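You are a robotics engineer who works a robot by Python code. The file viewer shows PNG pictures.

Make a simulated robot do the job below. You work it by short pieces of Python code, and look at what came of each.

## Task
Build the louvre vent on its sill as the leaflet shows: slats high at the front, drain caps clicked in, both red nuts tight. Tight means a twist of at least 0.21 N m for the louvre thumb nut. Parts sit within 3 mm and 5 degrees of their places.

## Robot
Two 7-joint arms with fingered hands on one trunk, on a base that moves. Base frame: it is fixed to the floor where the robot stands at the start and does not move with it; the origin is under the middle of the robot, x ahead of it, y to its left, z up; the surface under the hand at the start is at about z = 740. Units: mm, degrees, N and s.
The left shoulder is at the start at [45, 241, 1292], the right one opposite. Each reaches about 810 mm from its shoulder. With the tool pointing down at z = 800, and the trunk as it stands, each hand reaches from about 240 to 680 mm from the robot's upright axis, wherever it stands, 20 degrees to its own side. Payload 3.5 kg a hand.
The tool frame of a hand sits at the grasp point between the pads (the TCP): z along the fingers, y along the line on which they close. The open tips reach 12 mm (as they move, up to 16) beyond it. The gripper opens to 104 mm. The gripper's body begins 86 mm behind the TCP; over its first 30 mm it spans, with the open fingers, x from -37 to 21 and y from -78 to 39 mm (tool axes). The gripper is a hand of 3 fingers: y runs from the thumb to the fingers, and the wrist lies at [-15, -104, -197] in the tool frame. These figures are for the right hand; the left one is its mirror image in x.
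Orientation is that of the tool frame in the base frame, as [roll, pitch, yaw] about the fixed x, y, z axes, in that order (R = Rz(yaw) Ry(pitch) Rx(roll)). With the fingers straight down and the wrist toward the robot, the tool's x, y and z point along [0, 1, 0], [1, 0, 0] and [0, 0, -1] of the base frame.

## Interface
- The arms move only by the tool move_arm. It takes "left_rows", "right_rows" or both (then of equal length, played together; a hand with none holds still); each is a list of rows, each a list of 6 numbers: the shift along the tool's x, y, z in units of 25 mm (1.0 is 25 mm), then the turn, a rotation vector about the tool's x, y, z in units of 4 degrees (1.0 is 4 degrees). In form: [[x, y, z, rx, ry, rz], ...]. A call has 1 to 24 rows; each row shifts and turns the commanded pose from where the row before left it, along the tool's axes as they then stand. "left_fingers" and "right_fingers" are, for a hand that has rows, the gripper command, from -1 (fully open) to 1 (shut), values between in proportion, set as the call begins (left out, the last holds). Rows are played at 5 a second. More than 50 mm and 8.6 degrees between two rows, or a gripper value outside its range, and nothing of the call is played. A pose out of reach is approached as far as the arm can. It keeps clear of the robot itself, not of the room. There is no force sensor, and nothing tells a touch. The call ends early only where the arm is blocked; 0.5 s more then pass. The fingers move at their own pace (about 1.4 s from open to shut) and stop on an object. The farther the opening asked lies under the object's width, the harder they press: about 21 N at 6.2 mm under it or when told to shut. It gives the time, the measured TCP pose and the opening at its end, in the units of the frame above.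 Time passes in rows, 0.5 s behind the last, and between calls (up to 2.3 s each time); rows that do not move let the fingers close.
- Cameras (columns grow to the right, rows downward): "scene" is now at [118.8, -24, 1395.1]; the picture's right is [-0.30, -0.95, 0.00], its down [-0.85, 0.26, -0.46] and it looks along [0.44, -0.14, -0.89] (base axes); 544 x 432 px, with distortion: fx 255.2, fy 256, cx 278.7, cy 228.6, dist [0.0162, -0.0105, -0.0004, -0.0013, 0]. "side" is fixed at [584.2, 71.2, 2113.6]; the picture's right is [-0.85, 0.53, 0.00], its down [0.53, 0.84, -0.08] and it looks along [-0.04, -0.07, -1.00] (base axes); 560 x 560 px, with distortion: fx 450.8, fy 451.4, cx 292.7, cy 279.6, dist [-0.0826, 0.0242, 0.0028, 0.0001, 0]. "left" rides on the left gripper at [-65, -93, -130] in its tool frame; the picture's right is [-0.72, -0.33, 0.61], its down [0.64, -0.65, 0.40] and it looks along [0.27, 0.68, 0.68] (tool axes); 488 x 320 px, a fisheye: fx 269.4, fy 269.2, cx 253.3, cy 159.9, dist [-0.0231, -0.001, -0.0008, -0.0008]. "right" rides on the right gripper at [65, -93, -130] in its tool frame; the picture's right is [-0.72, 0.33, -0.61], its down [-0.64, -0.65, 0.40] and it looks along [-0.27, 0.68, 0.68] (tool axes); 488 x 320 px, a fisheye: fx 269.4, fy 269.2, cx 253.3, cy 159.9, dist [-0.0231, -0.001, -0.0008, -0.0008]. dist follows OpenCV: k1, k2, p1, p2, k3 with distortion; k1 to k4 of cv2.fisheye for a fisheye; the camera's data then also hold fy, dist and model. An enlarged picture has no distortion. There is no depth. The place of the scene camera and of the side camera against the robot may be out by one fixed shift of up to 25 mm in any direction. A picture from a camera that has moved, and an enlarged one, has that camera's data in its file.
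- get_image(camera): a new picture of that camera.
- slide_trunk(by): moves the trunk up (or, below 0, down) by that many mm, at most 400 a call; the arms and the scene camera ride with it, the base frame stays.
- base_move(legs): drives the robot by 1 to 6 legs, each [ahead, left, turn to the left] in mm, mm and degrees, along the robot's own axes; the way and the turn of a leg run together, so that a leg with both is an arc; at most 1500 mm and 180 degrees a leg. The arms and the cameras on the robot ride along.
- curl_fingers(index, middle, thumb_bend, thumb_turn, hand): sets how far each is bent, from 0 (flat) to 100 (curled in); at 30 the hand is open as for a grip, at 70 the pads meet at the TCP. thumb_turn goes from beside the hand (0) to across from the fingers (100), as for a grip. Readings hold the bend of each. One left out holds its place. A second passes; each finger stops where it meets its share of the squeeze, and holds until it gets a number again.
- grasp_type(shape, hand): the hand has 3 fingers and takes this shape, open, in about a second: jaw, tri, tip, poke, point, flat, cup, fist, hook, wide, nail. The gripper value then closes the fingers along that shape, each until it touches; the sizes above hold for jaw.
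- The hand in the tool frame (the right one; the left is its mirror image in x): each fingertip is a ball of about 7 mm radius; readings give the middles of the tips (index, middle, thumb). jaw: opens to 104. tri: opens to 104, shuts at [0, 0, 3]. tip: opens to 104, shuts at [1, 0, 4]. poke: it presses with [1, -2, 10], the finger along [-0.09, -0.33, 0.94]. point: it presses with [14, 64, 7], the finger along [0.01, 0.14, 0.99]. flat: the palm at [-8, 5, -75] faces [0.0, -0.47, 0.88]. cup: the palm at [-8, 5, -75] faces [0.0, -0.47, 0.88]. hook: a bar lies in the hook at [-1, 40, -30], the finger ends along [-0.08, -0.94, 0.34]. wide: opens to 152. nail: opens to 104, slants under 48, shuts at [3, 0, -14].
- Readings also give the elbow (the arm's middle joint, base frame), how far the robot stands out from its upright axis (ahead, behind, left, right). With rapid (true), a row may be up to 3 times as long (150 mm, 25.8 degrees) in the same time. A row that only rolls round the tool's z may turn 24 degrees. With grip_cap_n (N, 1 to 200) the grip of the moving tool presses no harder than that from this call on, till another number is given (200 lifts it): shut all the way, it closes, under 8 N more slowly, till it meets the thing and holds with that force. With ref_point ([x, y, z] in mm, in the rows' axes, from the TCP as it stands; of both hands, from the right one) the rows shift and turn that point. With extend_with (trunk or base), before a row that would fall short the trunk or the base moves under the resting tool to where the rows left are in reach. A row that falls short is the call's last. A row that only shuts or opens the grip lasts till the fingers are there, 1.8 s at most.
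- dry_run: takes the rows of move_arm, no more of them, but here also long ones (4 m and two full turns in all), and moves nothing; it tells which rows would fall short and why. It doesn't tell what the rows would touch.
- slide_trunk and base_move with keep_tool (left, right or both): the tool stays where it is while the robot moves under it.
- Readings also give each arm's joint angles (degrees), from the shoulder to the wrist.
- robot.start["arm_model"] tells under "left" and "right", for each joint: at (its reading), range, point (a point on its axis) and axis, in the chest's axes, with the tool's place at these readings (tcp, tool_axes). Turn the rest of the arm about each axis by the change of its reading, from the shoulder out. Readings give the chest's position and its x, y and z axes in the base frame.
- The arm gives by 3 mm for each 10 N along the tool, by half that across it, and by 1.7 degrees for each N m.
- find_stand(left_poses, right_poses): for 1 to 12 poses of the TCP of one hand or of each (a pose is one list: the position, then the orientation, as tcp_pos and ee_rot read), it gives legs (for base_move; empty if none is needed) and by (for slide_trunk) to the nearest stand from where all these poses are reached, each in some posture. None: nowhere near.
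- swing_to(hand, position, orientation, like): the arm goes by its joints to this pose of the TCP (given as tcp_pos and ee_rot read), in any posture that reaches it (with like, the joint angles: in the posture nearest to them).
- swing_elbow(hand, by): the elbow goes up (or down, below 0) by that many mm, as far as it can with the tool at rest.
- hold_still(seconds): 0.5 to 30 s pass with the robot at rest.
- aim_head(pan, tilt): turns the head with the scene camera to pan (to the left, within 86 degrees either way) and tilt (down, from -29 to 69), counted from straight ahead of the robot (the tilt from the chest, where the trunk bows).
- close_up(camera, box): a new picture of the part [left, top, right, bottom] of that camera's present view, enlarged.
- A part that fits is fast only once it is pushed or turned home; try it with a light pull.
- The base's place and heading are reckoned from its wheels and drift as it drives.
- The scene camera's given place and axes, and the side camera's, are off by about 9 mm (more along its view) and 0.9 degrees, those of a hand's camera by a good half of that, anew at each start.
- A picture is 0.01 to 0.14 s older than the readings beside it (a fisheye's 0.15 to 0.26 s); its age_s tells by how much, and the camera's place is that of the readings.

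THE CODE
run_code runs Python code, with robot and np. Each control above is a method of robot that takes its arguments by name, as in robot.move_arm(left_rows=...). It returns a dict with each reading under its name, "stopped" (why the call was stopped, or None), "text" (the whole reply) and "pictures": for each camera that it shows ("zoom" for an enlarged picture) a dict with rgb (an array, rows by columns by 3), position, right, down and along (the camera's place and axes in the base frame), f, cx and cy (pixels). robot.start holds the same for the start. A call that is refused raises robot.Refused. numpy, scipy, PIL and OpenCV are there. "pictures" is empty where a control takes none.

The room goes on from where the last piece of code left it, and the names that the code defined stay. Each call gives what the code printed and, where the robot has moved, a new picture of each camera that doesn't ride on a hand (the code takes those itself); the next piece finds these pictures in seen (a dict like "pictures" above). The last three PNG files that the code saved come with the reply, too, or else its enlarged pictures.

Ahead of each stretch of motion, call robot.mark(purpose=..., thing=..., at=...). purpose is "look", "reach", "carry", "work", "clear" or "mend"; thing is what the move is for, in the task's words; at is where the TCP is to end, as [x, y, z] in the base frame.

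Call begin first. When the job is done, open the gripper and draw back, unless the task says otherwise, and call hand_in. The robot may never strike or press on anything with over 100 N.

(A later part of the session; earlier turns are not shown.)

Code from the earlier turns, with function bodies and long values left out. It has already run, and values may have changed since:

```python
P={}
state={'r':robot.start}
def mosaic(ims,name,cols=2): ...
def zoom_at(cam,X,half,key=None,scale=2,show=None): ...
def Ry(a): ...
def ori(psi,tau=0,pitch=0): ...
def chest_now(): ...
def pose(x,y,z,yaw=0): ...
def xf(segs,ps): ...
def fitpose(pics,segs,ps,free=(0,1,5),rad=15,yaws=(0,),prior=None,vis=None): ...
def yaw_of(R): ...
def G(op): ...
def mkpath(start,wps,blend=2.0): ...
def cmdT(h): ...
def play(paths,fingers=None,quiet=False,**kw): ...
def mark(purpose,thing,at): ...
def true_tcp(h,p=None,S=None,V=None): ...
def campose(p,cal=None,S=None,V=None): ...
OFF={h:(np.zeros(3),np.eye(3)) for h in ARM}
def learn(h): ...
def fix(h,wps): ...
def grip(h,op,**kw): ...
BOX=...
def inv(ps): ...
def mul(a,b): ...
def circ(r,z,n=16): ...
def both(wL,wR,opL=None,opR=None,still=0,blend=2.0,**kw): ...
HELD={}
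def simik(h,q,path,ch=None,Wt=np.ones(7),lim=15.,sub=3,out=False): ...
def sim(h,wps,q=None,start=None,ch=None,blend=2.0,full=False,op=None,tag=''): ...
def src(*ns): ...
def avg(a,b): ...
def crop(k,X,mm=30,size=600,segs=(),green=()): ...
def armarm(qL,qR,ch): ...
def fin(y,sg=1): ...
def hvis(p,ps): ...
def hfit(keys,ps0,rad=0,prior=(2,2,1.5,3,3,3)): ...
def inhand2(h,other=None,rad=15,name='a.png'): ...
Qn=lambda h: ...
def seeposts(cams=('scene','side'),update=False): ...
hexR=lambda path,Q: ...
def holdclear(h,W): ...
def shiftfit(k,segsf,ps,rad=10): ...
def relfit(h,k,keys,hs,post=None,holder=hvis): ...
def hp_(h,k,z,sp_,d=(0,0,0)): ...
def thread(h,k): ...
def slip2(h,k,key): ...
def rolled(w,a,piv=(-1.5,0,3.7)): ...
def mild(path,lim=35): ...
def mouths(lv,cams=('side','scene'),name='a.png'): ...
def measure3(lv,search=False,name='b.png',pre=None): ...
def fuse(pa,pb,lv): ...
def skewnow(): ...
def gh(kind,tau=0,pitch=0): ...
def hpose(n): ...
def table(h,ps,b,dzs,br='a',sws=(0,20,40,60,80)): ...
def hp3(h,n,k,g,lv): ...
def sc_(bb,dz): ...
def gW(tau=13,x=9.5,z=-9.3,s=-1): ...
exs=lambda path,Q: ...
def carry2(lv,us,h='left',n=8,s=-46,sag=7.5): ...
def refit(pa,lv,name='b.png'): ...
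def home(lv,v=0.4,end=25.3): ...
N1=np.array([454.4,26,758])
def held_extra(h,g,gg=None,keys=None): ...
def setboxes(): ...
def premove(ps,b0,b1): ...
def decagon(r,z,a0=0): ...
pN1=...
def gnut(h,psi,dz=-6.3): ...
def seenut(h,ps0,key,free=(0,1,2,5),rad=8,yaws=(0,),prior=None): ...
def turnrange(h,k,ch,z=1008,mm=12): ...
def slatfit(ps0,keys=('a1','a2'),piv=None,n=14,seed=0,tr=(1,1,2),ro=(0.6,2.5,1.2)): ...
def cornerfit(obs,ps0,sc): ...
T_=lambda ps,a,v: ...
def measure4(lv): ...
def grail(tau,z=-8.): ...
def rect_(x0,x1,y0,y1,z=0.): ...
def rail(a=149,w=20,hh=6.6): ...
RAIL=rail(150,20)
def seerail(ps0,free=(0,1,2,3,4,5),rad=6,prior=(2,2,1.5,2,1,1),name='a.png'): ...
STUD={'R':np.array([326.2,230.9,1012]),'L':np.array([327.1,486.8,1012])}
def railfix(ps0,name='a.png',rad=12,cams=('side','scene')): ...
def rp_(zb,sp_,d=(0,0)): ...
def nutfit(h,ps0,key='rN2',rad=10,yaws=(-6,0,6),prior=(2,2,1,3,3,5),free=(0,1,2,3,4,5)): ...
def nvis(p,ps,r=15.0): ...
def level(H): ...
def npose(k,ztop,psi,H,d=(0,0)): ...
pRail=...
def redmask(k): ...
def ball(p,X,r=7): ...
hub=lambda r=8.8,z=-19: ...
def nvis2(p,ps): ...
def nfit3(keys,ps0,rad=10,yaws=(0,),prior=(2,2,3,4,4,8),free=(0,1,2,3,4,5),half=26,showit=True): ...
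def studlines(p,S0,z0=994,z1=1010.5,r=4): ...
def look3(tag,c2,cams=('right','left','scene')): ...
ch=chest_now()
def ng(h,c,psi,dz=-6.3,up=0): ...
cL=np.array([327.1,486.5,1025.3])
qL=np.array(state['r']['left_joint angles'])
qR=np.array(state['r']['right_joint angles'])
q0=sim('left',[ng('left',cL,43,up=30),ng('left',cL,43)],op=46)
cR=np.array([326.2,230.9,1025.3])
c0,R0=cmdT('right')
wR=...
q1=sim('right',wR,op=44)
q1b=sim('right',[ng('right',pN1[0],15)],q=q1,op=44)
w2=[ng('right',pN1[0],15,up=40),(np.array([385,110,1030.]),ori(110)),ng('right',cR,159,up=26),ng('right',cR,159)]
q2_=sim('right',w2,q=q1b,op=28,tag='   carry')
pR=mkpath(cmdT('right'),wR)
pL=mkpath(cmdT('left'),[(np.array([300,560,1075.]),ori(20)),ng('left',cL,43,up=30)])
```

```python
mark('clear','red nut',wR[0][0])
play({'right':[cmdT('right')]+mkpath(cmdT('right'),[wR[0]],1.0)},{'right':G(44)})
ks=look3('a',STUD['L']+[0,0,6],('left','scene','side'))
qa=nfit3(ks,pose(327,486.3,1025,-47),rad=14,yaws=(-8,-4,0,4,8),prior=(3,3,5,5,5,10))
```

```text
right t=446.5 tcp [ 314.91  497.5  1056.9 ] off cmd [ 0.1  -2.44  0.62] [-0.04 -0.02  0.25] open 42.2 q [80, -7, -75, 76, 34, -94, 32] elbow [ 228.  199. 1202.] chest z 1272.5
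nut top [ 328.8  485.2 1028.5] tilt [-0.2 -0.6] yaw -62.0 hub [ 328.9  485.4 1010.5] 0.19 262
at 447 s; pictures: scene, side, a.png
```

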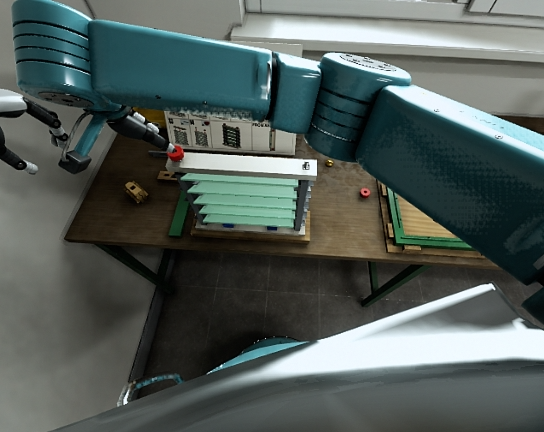

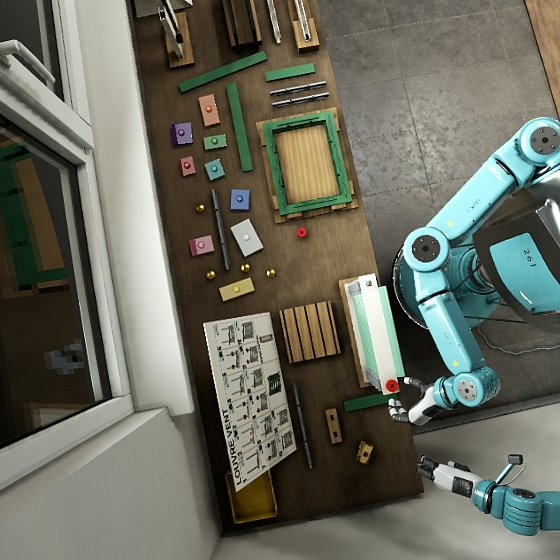

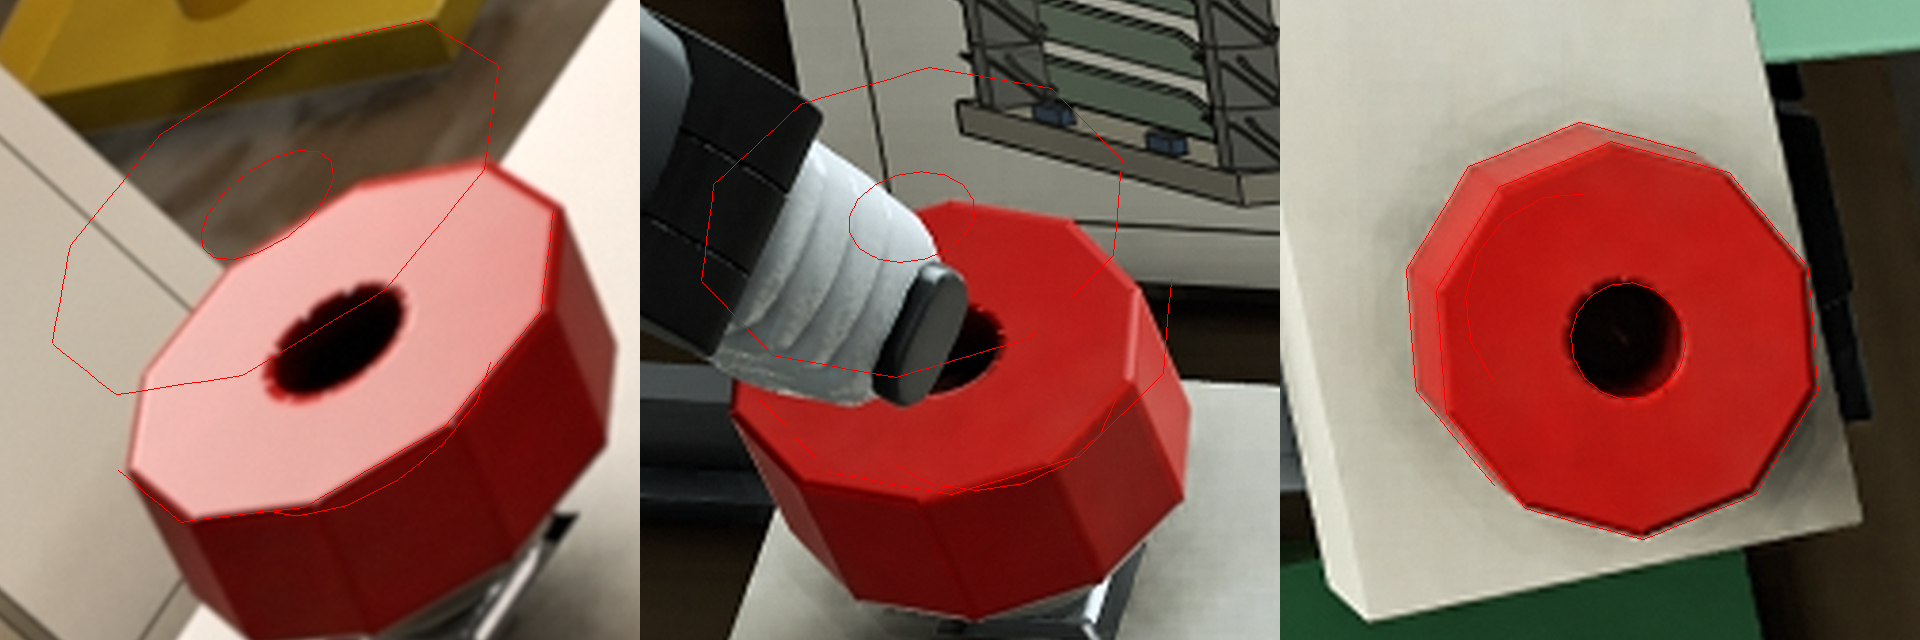

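```python
qa=nfit3(ks,pose(327,486.5,1016.5,-62),rad=14,yaws=(-4,0,4),prior=(3,3,5,5,5,10))
qa=nfit3(ks,qa,rad=0,prior=(3,3,5,5,5,10))
```

```text
nut top [ 327.1  486.9 1017.8] tilt [ 1.5 -1.8] yaw -61.2 hub [326.7 487.5 999.8] 0.17 337
nut top [ 327.1  486.9 1017.8] tilt [ 1.5 -1.9] yaw -61.2 hub [326.7 487.5 999.8] 0.17 357
at 447 s; pictures: a.png
```

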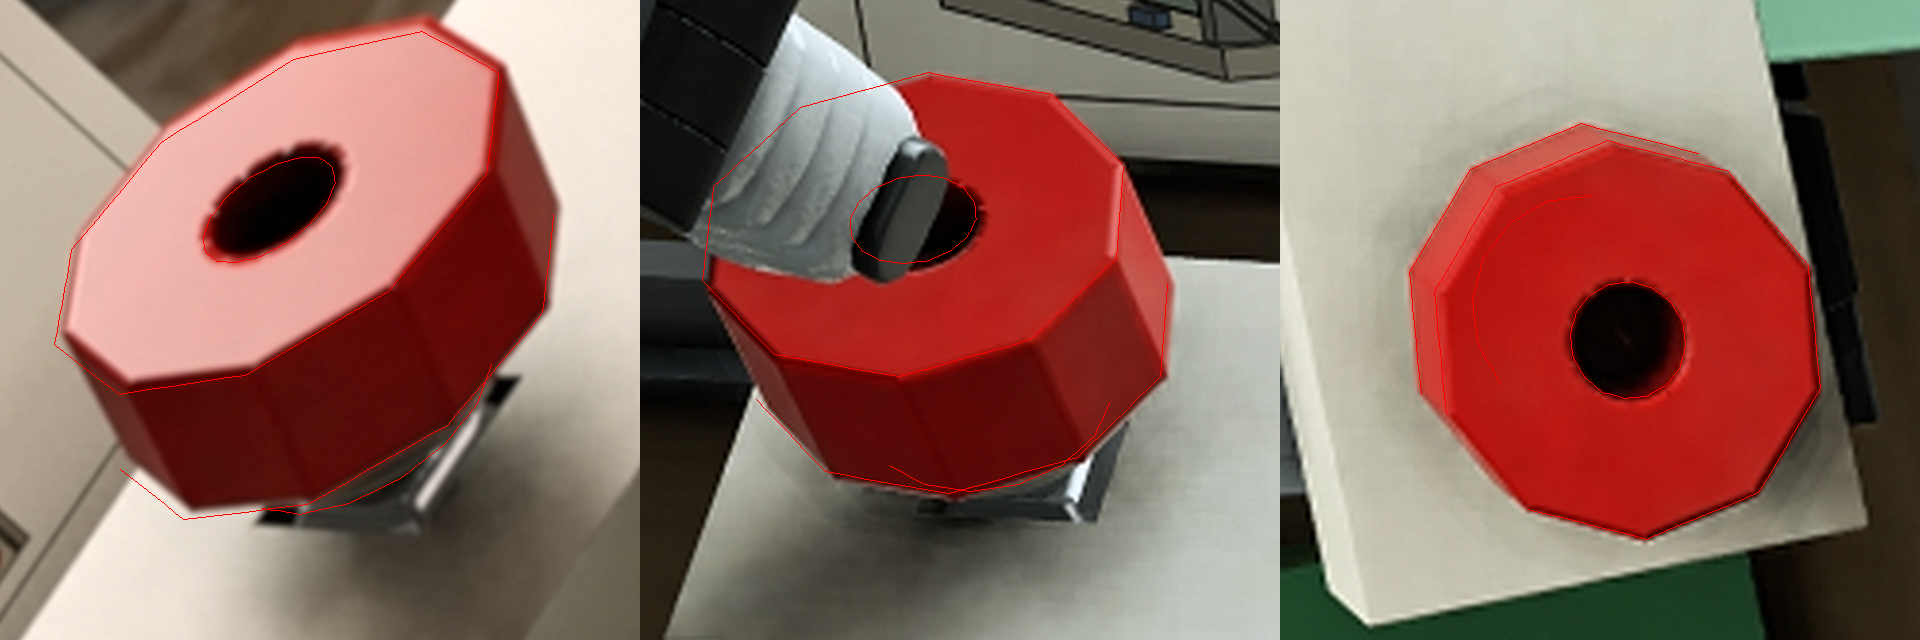

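```python
cL=np.array([327.1,486.8,1017.8]); state['skip']=['louvre']
wR2=[(np.array([305,400,1085.]),ori(45)),(np.array([365,120,1050.]),ori(25)),ng('right',pN1[0],15,up=130),ng('right',pN1[0],15,up=36)]
wL2=[(np.array([300,560,1072.]),ori(10)),ng('left',cL,29,up=30)]
sim('right',wR2,op=44); sim('left',wL2,op=46)
pR=mkpath(cmdT('right'),wR2); pL=[cmdT('left')]*4+mkpath(cmdT('left'),wL2)
qL=np.array(state['r']['left_joint angles']); qR=np.array(state['r']['right_joint angles']); ch=chest_now()
pl=pL+[pL[-1]]*(len(pR)-len(pL)); aa=[round(armarm(a[0],b[0],ch)) for a,b in zip(simik('left',qL,pl,ch,out=True),simik('right',qR,pR,ch,out=True))]; print(aa)
assert min(aa)>50
mark('reach','red nut',pR[-1][0])
play({'right':pR+[pR[-1]],'left':pL})
kL=look3('b',cL-[0,0,8],('left',)); zoom_at('right',pN1[0]-[0,0,8],50,'bri',2)
qb=nfit3(kL,qa,rad=10,free=(0,1,5),prior=(3,3,10),showit=False)
qb1=nfit3(['bri'],pN1,rad=10,free=(0,1,5),prior=(3,3,10),showit=False)
mosaic([crop('ble',qb[0]-[0,0,8],40,700,xf(nvis2(P['ble'],qb),qb)),crop('bri',qb1[0]-[0,0,8],40,700,xf(nvis2(P['bri'],qb1),qb1))],'a.png',2)
```

```text
right 19 rows; margin 14 (j4) min|q6| 36 err 0.0 {} q [27, 56, -47, 83, 35, -36, 40] elbow [ 147. -153. 1107.]
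 left 8 rows; margin 20 (j6) min|q6| 62 err 0.0 {'postL': 27} q [79, 19, -76, 99, 39, -95, 79] elbow [  52.  659. 1197.]
[83, 106, 140, 175, 209, 233, 222, 212, 204, 197, 199, 211, 231, 256, 285, 312, 337, 355, 362]
right t=450.9 tcp [453.67  28.09 791.3 ] off cmd [-1.09 -0.59 -0.31] [0.1  0.03 0.02] open 42.2 q [30, 58, -54, 83, 34, -35, 45] elbow [ 155. -159. 1117.] chest z 1271.2
left t=450.9 tcp [ 328.55  485.1  1044.9 ] off cmd [-0.14 -0.06 -0.1 ] [-0.22 -0.01 -0.08] open 46.2 q [79, 20, -76, 99, 40, -95, 80] elbow [  51.  661. 1196.] chest z 1271.2
nut top [ 327.2  486.7 1017.8] tilt [ 1.5 -1.9] yaw -61.2 hub [326.7 487.3 999.8] 0.1 153
nut top [454.6  26.7 758.4] tilt [0. 0.] yaw 2.1 hub [454.6  26.7 740.4] 0.13 126
at 451 s; pictures: scene, side, a.png
```

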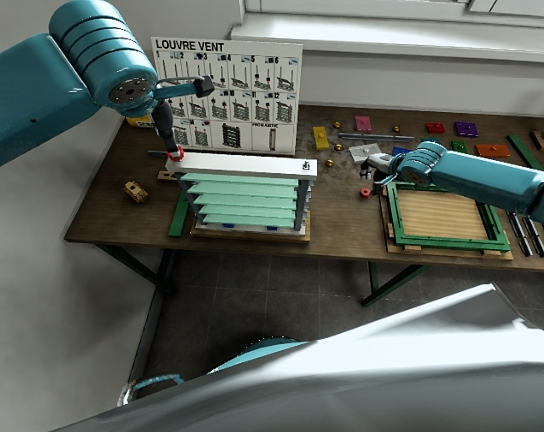

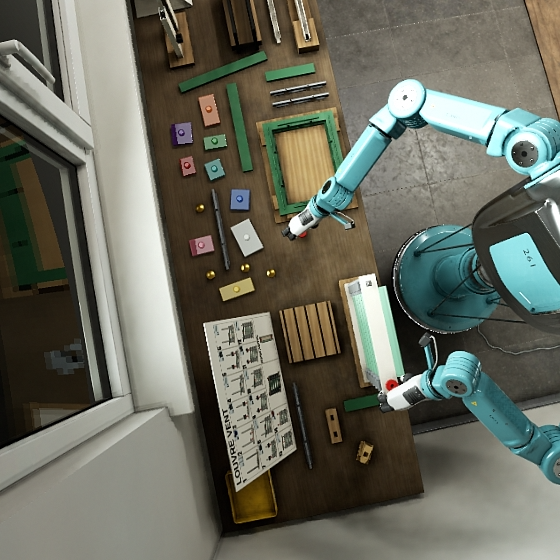

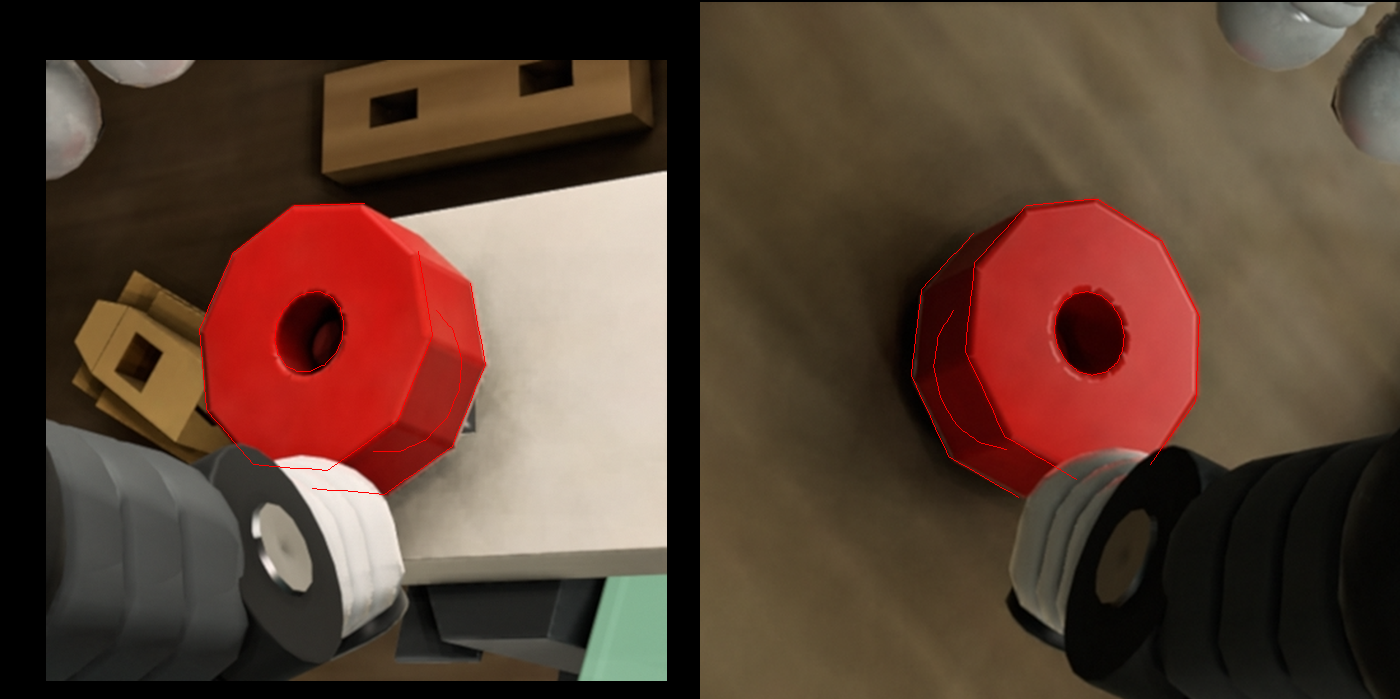

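```python
learn('left'); learn('right')
cL=np.array([327.2,486.7,1017.8]); cN=qb1[0].copy()
def ng(h,c,psi,dz=-6.3,up=0,x=-1.6):
    R=ori(psi); s=1 if h=='right' else -1; return np.array(c,float)+[0,0,dz+up]-R@[x*s,-1.2,3.5],R
wl=fix('left',[(*ng('left',cL,29),12)]); wr=fix('right',[(*ng('right',cN,20,x=-1.2),14)])
mark('reach','red nut',wr[0][0])
both(wl,wr,blend=1.5)
play({'left':[cmdT('left')],'right':[cmdT('right')]},{'left':1.0,'right':1.0},grip_cap_n=8)
print(state['r']['left_fingertips'],state['r']['right_fingertips'])
zoom_at('left',cL-[0,0,8],50,'cle',2); zoom_at('right',cN-[0,0,8],50,'cri',2)
qc=nfit3(['cle'],qb,rad=8,free=(0,1,5),prior=(3,3,10),showit=False)
qc1=nfit3(['cri'],qb1,rad=8,free=(0,1,5),prior=(3,3,10),showit=False)
mosaic([crop('cle',qc[0]-[0,0,8],32,700,xf(nvis2(P['cle'],qc),qc)),crop('cri',qc1[0]-[0,0,8],32,700,xf(nvis2(P['cri'],qc1),qc1))],'a.png',2)
for h,k,n in (('left','cle',qc),('right','cri',qc1)): print(h,mul(inv(true_tcp(h,P[k])),n)[0])
```

```text
left true-cmd [-1.04  0.18 -0.95] [-0.22  0.07 -0.09]
right true-cmd [-1.3  -0.08 -0.22] [0.13 0.04 0.11]
left t=452.4 tcp [ 328.97  486.54 1015.  ] off cmd [-1.1   0.84 -0.95] [ 0.01  0.08 -0.18] open 46.2 q [76, 20, -78, 98, 36, -93, 80] elbow [  47.  658. 1180.] chest z 1271.2
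right t=452.4 tcp [455.74  27.7  756.2 ] off cmd [-0.9  -0.58  0.37] [ 0.09  0.14 -0.07] open 42.2 q [32, 54, -58, 74, 40, -26, 35] elbow [ 160. -139. 1105.] chest z 1271.2
left t=454.1 tcp [ 329.18  486.84 1014.8 ] off cmd [-0.89  1.14 -1.15] [ 0.01  0.08 -0.18] open 21.7 q [76, 20, -78, 98, 36, -93, 80] elbow [  47.  658. 1180.] chest z 1271.2
right t=454.1 tcp [455.84  27.73 756.1 ] off cmd [-0.8  -0.54  0.27] [ 0.09  0.14 -0.07] open 21.8 q [32, 54, -58, 74, 40, -26, 35] elbow [ 160. -139. 1105.] chest z 1271.2
[[-6.1, 14.8, 3.7], [10.6, 15.5, 4.2], [0.6, -23.2, 2.6]] [[6.4, 16.4, 3.8], [-11.3, 16.8, 3.6], [0.4, -20.1, 3.5]]
nut top [ 325.9  486.8 1017.8] tilt [ 1.5 -1.8] yaw -60.1 hub [325.5 487.3 999.8] 0.14 110
nut top [455.5  26.2 758.4] tilt [0. 0.] yaw 4.0 hub [455.5  26.2 740.4] 0.1 116
left [ 1.52 -2.   -3.38]
right [-2.05 -1.11 -2.31]
at 454 s; pictures: scene, side, a.png
```

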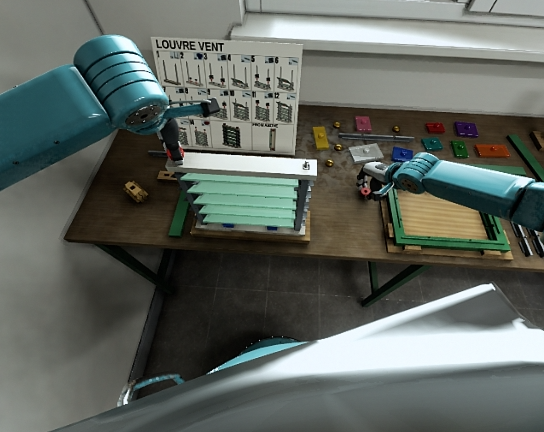

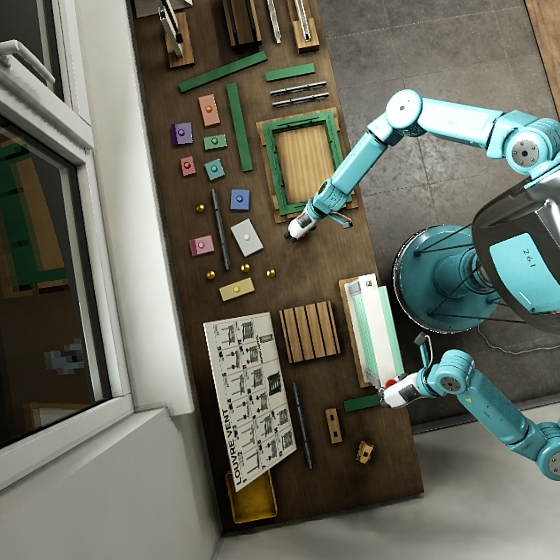

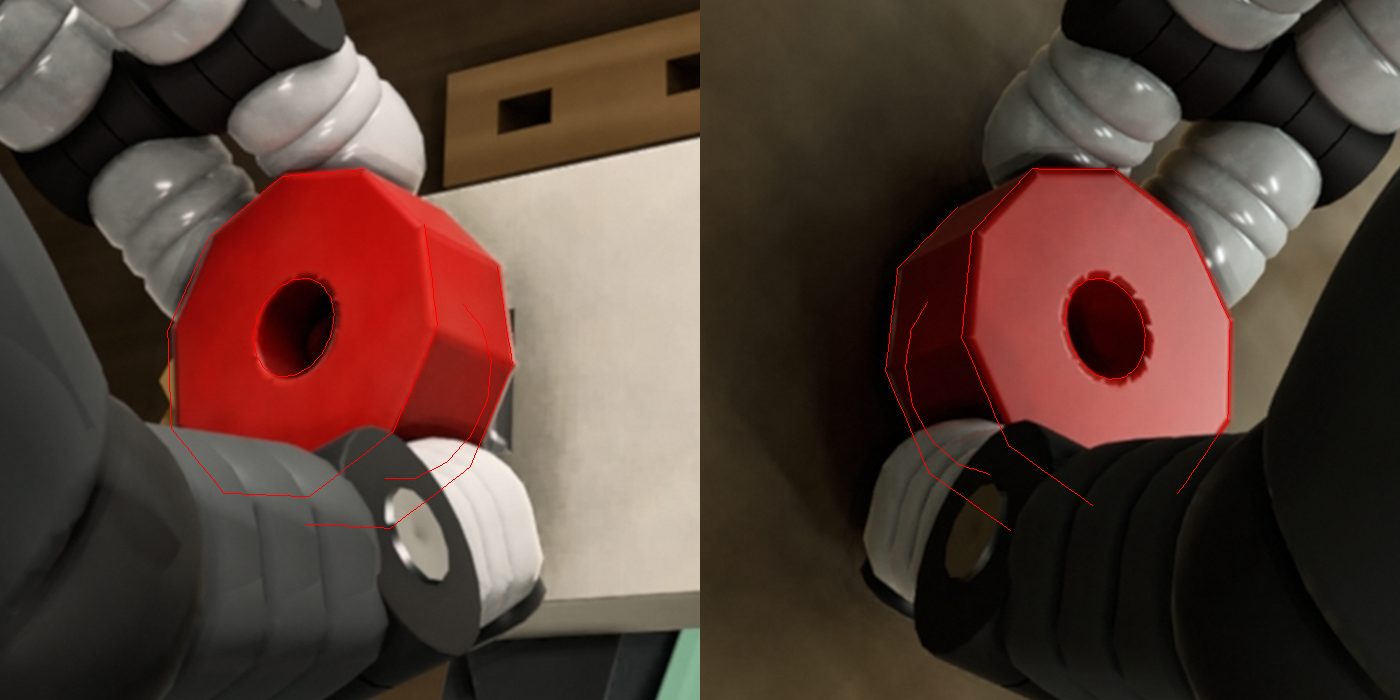

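```python
HELD['right']=mul(inv(true_tcp('right',P['cri'])),qc1); HR=HELD['right']
XY={'left':np.array([1.6,-2.0]),'right':np.array([-2.05,-1.3])}
def npo(h,c,psi,dz=-6.3):
    R=ori(psi); return np.array(c,float)+[0,0,dz]-R@np.r_[XY[h],3.5],R
def stroke(h,c,p0,p1,drop,dz=-6.3,step=8.2):
    n=int(np.ceil(abs(p1-p0)/step+0.6)); a=np.r_[0,np.cumsum(np.r_[0.65,np.ones(n-2),0.65])]; a=a[1:]/a[-1]
    return [tuple(w) for w in fix(h,[npo(h,np.array(c)-[0,0,drop*x],p0+(p1-p0)*x,dz) for x in a])]
tt=true_tcp('left',P['cle']); c,Rc=cmdT('left'); OFF['left']=(c-tt[0],Rc@tt[1].T); print(OFF['left'][0],tt[0])
OFF['left']=(np.array([1.2,-0.6,0.9]),OFF['left'][1])
pL=stroke('left',cL-[0,0,1.0],29,-101,1.4); print(len(pL),pL[0][0]-c)
state['skip']=['louvre']
wR=[ng('right',cN,20,up=45),(np.array([395,110,1020.]),ori(100)),(*npose('R',1012+18+34,135,HR,(12,-25)),40),(*npose('R',1012+18+9,141,HR),16)]
sim('right',wR,op=28); pR=mkpath(cmdT('right'),wR)
qL=np.array(state['r']['left_joint angles']); qR=np.array(state['r']['right_joint angles']); ch=chest_now()
n=max(len(pL),len(pR)); pad=lambda p,n:list(p)+[p[-1]]*(n-len(p))
aa=[round(armarm(a[0],b[0],ch)) for a,b in zip(simik('left',qL,pad(pL,n),ch,out=True),simik('right',qR,pad(pR,n),ch,out=True))]; print(aa); assert min(aa)>50
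mark('work','red nut',pL[-1][0])
play({'left':pL,'right':pR+[pR[-1]]})
print(state['r']['left_fingertips'],state['r']['right_fingertips'])
ks=look3('d',cL-[0,0,8],('left','scene','side'))
qd=nfit3(ks[:1],pose(*(cL-[0,0,1.5]),-60-130),rad=10,free=(0,1,2,5),prior=(2,2,3,10),showit=False)
mosaic([crop(k,qd[0]-[0,0,8],30,640,xf(nvis2(P[k],qd),qd)) for k in ks],'a.png',3)
```

```text
[ 1.65 -0.7   1.52] [ 328.41  486.4  1014.42]
17 [ 0.81 -0.26 -1.1 ]
 right 20 rows; margin 22 (j6) min|q6| 28 err 0.0 {'frame': 29, 'postR': 15, 'rail': 28} q [71, 42, -61, 89, 108, -93, -75] elbow [ 259.  -51. 1186.]
[365, 365, 365, 365, 365, 363, 340, 317, 296, 278, 263, 249, 229, 207, 188, 172, 160, 150, 143, 141]
left t=458.4 tcp [ 326.15  483.24 1013.  ] off cmd [-0.29 -1.2  -0.5 ] [-0.5  -0.06 -0.22] open 20.7 q [81, 9, -71, 44, 106, -91, -89] elbow [  84.  615. 1212.] chest z 1273.7
right t=458.4 tcp [ 324.33  230.19 1037.1 ] off cmd [0.28 0.19 0.41] [-0.14 -0.08 -0.08] open 21.8 q [71, 42, -61, 88, 108, -93, -75] elbow [ 260.  -53. 1187.] chest z 1273.7
[[-6.1, 14.8, 3.7], [11.4, 14.4, 3.1], [-1.0, -22.8, 3.0]] [[6.4, 16.4, 3.8], [-11.3, 16.8, 3.6], [-0.9, -19.6, 3.3]]
nut top [ 327.4  486.4 1016.8] tilt [0. 0.] yaw 172.8 hub [327.4 486.4 998.8] 0.09 131
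at 458 s; pictures: scene, side, a.png
```

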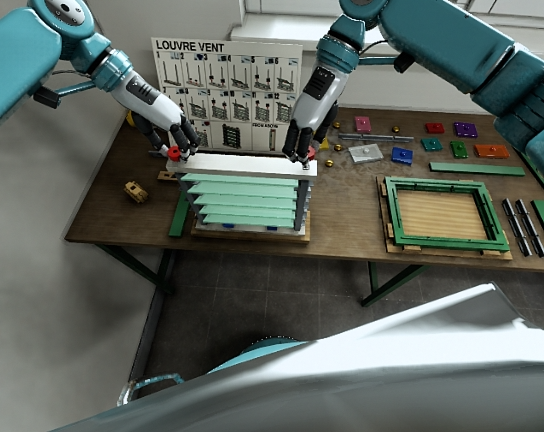

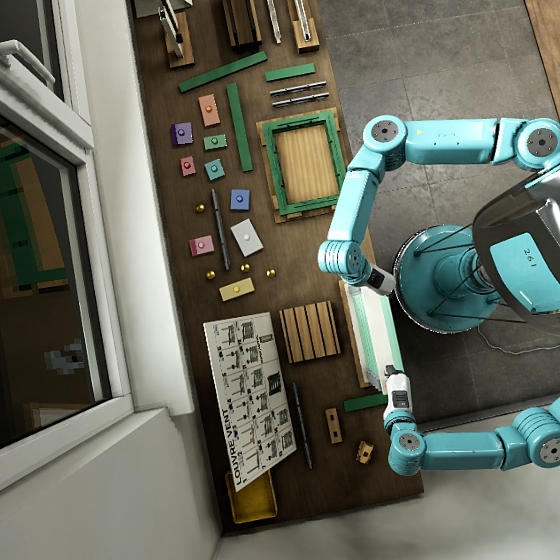

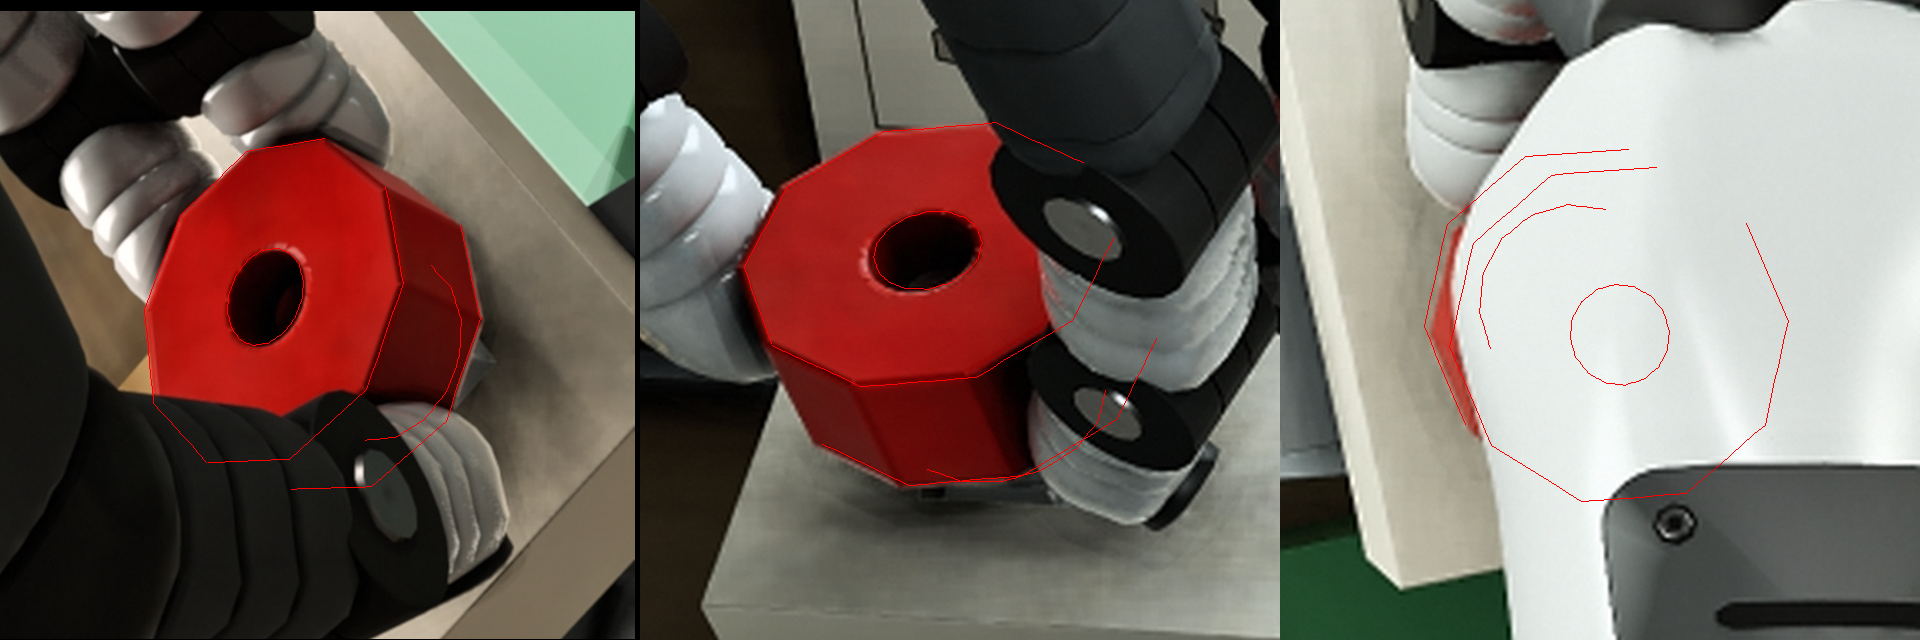

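```python
SR=STUD['R']; ks=look3('e',SR+[0,0,10],('right','scene','side','left'))
tt=true_tcp('right',P['eri']); pred=mul(tt,HR); print(pred[0],yaw_of(pred[1]))
qe=nfit3(['eri'],pred,rad=8,free=(0,1,2,3,4,5),prior=(1,1,1,2,2,5),showit=False)
studR=xf(circ(3.3,0),pose(*SR))
mosaic([crop(k,SR+[0,0,6],34,660,xf(nvis2(P[k],qe),qe)+xf(RAIL,pRail),studR+studlines(P[k],SR)) for k in ks],'a.png',2)
```

```text
[ 326.7   231.07 1039.54] 125.07276356557195
nut top [ 327.3  231.9 1039.7] tilt [0.1 1.1] yaw 126.9 hub [ 327.2  231.6 1021.7] 0.04 171
at 458 s; pictures: a.png
```

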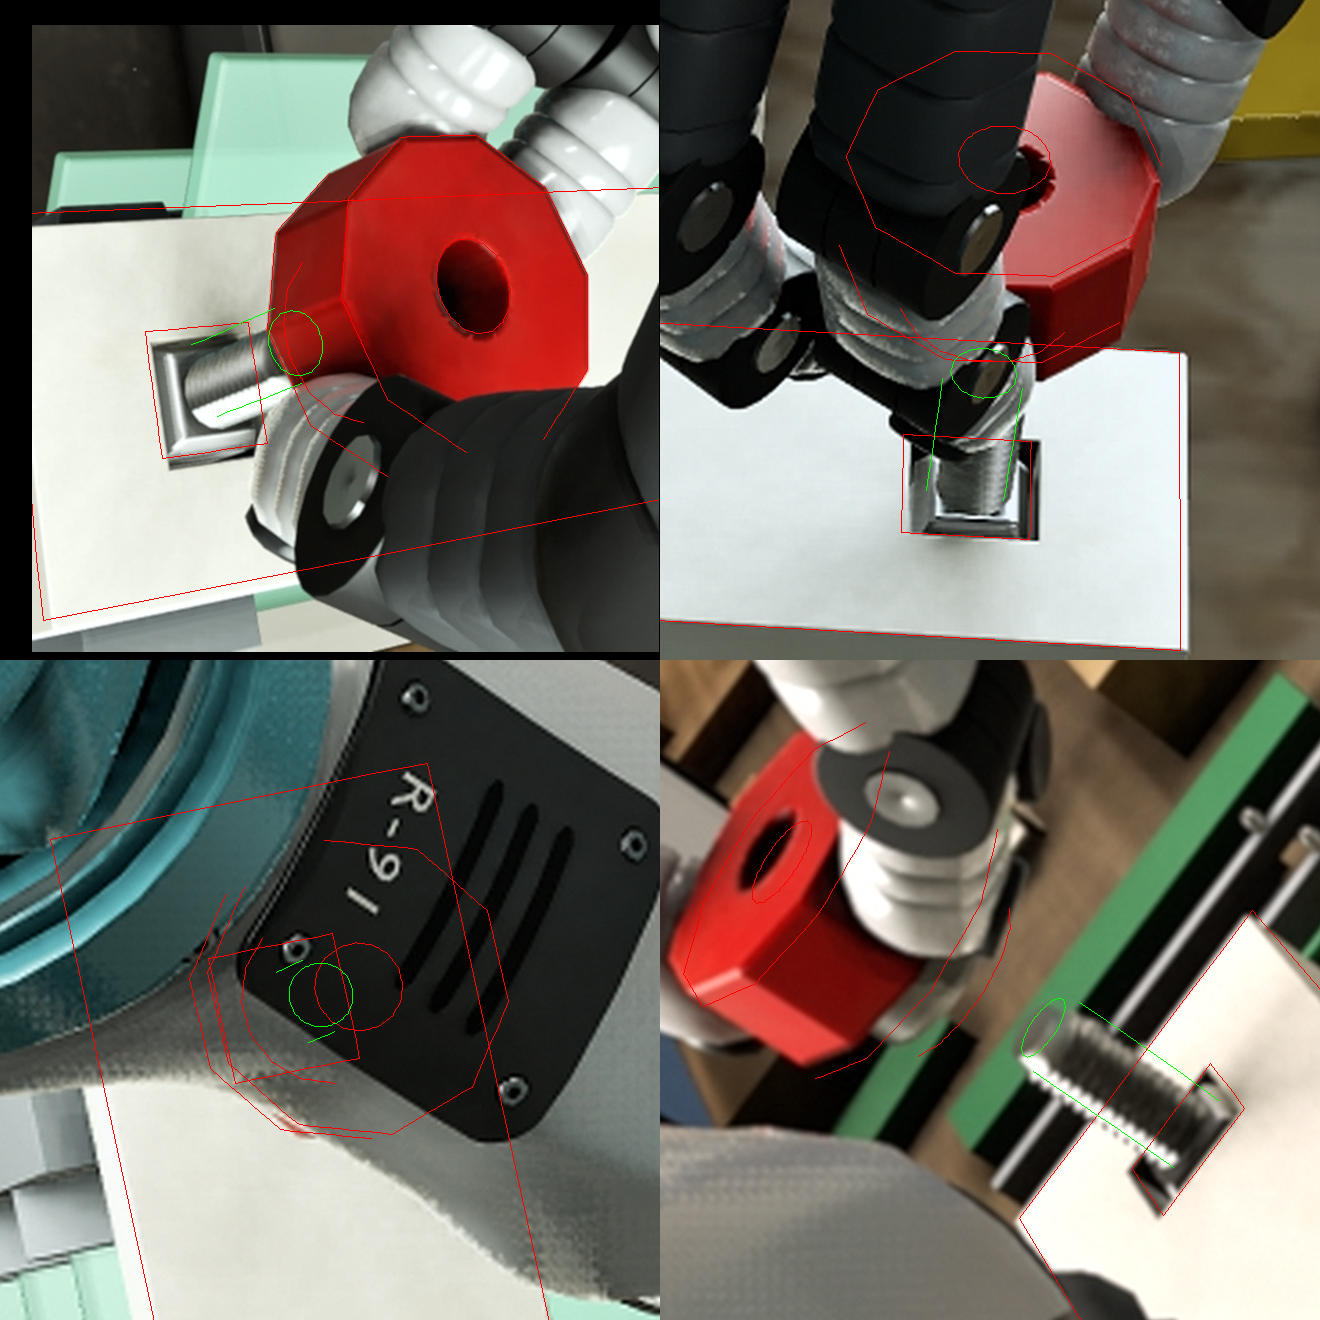

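```python
def clipsegs(segs,c,r):
    o=[]
    for a,b in segs:
        n=int(np.linalg.norm(b-a)/5)+1
        for i in range(n):
            p0=a+(b-a)*i/n; p1=a+(b-a)*(i+1)/n
            if np.linalg.norm((p0+p1)/2-c)<r: o.append((p0,p1))
    return o
def relnut(keys,k,pn,rad=14):
    A=np.zeros((3,3)); b=np.zeros(3); ims=[]; rs=[]
    segs=clipsegs(RAIL,np.array([128 if k=='R' else -128,0,0]),32)
    for key in keys:
        pr,e,n=fitpose([key],segs,pRail,free=(0,1,2),rad=rad,prior=(3,3,3))
        pq,e2,n2=fitpose([key],None,pn,free=(0,1,2),rad=rad,prior=(3,3,3),vis=nvis2)
        d=campose(P[key])[0]-pn[0]; d/=np.linalg.norm(d); M=np.eye(3)-np.outer(d,d); rel=M@((pq[0]-pn[0])-(pr[0]-pRail[0])); A+=M; b+=rel; rs.append((M,rel))
        print(key,'rail',(M@(pr[0]-pRail[0])).round(2),round(e,2),n,'nut',(M@(pq[0]-pn[0])).round(2),round(e2,2),n2)
        ims.append(crop(key,STUD[k]+[0,0,4],34,640,xf(nvis2(P[key],pq),pq)+xf(segs,pr),xf(circ(3.3,0),pose(*(STUD[k]+pr[0]-pRail[0])))+studlines(P[key],STUD[k]+pr[0]-pRail[0])))
    x=np.linalg.solve(A,b); print('corr',x.round(2),'res',[np.linalg.norm(M@x-r).round(2) for M,r in rs],'hub-stud',(pn[0]+x-18*pn[1][:,2]-STUD[k]).round(2)); mosaic(ims,'a.png',3); return x
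xc=relnut(['eri','esc','ele'],'R',qe)
```

```text
eri rail [1.37 0.55 0.21] 0.12 144 nut [ 0.01 -0.   -0.  ] 0.04 171
esc rail [-0.12 -0.88 -0.03] 0.06 139 nut [-1.22 -0.06 -1.23] 0.15 81
ele rail [0.53 0.01 0.22] 0.14 75 nut [-0.32 -0.51  1.65] 0.18 61
corr [-1.41  0.04  0.32] res [np.float64(0.8), np.float64(1.22), np.float64(1.32)] hub-stud [-0.37  0.7  10.04]
at 458 s; pictures: a.png
```

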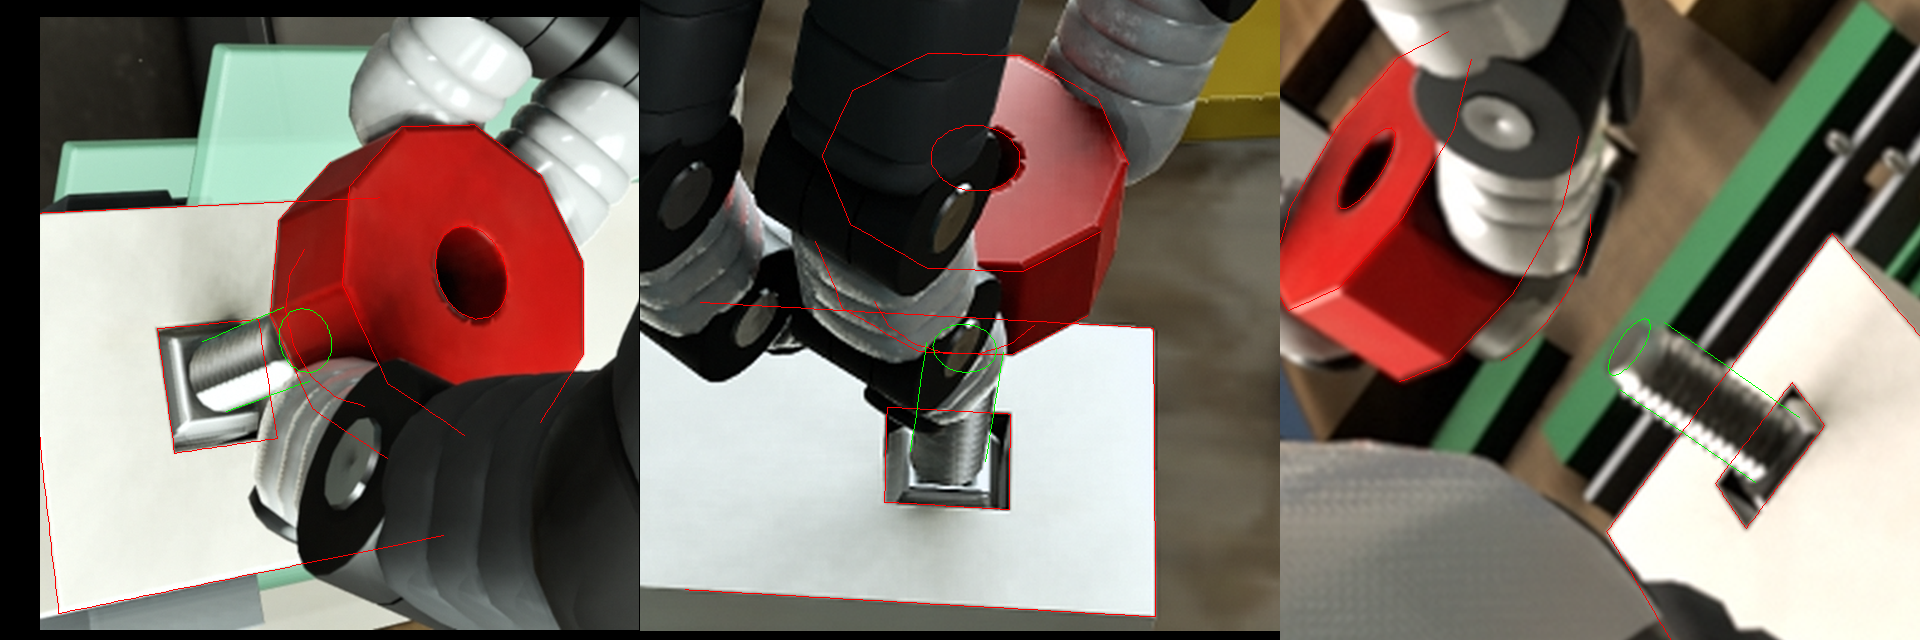

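```python
mark('work','red nut',cmdT('left')[0])
grip('left',42)
ks=look3('f',SR+[0,0,10],('right','scene','left'))
tt=true_tcp('right',P['fri']); pred=mul(tt,HR); print(pred[0],yaw_of(pred[1]),state['r']['right_opening'])
qe=nfit3(['fri'],pred,rad=8,free=(0,1,2,3,4,5),prior=(1,1,1,2,2,5),showit=False)
xc=relnut(ks,'R',qe)
```

```text
left t=459.8 tcp [ 327.36  484.01 1012.1 ] off cmd [ 0.91 -0.43 -1.4 ] [-0.11 -0.14 -0.12] open 41.8 q [81, 9, -71, 44, 106, -91, -88] elbow [  86.  614. 1209.] chest z 1273.7
[ 325.85  231.51 1038.37] 125.02353825262905 21.1
nut top [ 326.2  231.9 1038.2] tilt [ 0.4 -0.3] yaw 124.5 hub [ 326.1  232.  1020.2] 0.05 164
fri rail [0.74 0.41 0.21] 0.05 135 nut [-0.  0.  0.] 0.05 166
fsc rail [-0.14 -0.89 -0.05] 0.06 132 nut [-0.58 -0.58 -0.53] 0.14 78
fle rail [ 0.47 -0.4   1.61] 0.11 72 nut [ 0.29 -0.26  1.05] 0.26 64
corr [-0.47  0.17 -0.57] res [np.float64(0.41), np.float64(0.18), np.float64(0.29)] hub-stud [-0.58  1.26  7.66]
at 460 s; pictures: scene, side, a.png
```

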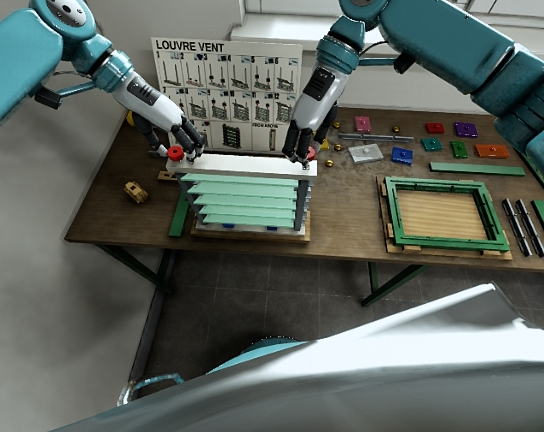

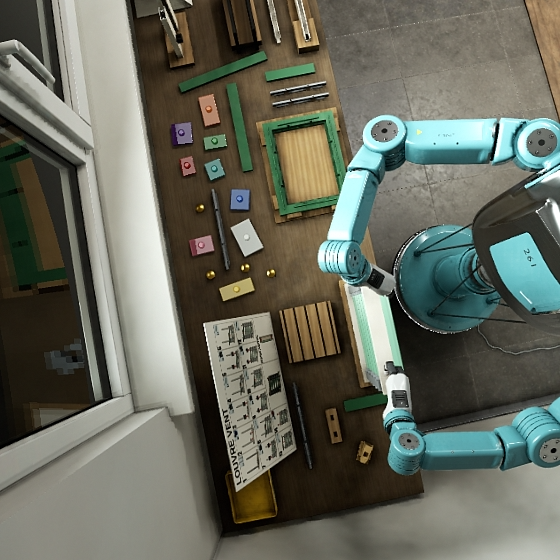

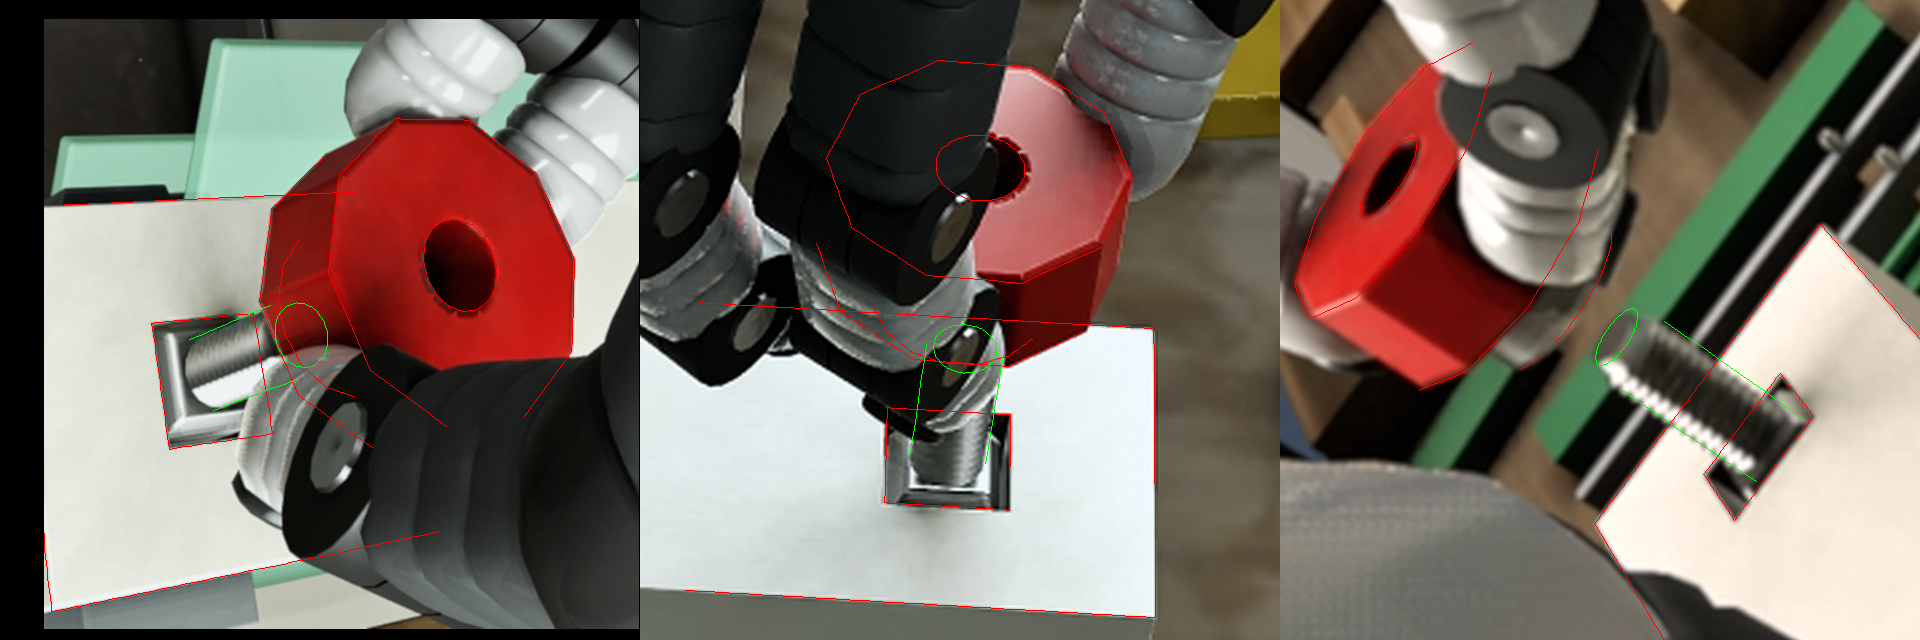

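```python
c,Rc=cmdT('right'); d=np.array([0.8,-1.1,0])
pR=[(c+d*min(1,(i+1)/2)-[0,0,z],Rc) for i,z in enumerate((1.5,4,6.5,8.5,10.5,13,15.5,18,19.7,20.5))]
OFF['left']=(np.array([0.2,0.0,1.0]),OFF['left'][1])
cL=np.array([327.2,486.7,1016.7]); pL=stroke('left',cL,-101,45,0); print(len(pL),pL[0][0]-cmdT('left')[0])
qL=np.array(state['r']['left_joint angles']); qR=np.array(state['r']['right_joint angles']); ch=chest_now(); n=len(pL)
QL=simik('left',qL,pad(pL,n),ch,out=True); aa=[round(armarm(a[0],b[0],ch)) for a,b in zip(QL,simik('right',qR,pad(pR,n),ch,out=True))]; print(aa,QL[-1][0].round()); assert min(aa)>40
mark('carry','red nut',pR[-1][0])
play({'left':pL+[pL[-1]],'right':pR})
print(state['r']['right_fingertips'])
ks=look3('g',SR+[0,0,0],('right','scene'))
tt=true_tcp('right',P['gri']); HR2=mul(inv(true_tcp('right',P['fri'])),qe); pred=mul(tt,HR2); print(pred[0],yaw_of(pred[1]))
qg=nfit3(['gri'],pred,rad=8,free=(0,1,2,3,4,5),prior=(1,1,1,2,2,5),showit=False)
zoom_at('left',cL-[0,0,8],50,'gle',2); qgl=nfit3(['gle'],qd,rad=10,free=(0,1,2,5),prior=(2,2,3,10),showit=False)
mosaic([crop(k,SR,34,640,xf(nvis2(P[k],qg),qg)+xf(RAIL,pRail)) for k in ks]+[crop('gle',cL-[0,0,8],34,640,xf(nvis2(P['gle'],qgl),qgl))],'a.png',3)
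print('left in hand',mul(inv(true_tcp('left',P['gle'])),qgl)[0])
```

```text
19 [-0.84  0.43  1.4 ]
[141, 142, 143, 146, 150, 156, 162, 169, 176, 184, 179, 165, 150, 135, 121, 108, 98, 90, 87] [  75.   14.  -77.   93.   34. -103.   93.]
left t=464.0 tcp [ 328.97  486.54 1014.8 ] off cmd [-0.97 -0.44 -0.1 ] [-0.19 -0.27  0.08] open 41.7 q [78, 15, -80, 93, 37, -101, 95] elbow [  61.  640. 1188.] chest z 1271.0
right t=464.0 tcp [ 323.76  228.59 1015.4 ] off cmd [-1.09 -0.31 -0.79] [-0.07 -0.01 -0.18] open 21.3 q [69, 42, -62, 88, 107, -92, -77] elbow [ 253.  -54. 1177.] chest z 1271.0
[[6.4, 16.4, 3.8], [-11.3, 16.8, 3.6], [0.0, -20.2, 2.9]]
[ 327.01  230.17 1018.27] 124.49126664961894
nut top [ 326.8  231.  1017.6] tilt [-0.3 -1.2] yaw 124.2 hub [326.9 231.4 999.6] 0.07 174
nut top [ 326.1  487.2 1017. ] tilt [0. 0.] yaw 174.3 hub [326.1 487.2 999. ] 0.08 155
left in hand [ 2.29 -1.38 -3.39]
at 464 s; pictures: scene, side, a.png
```

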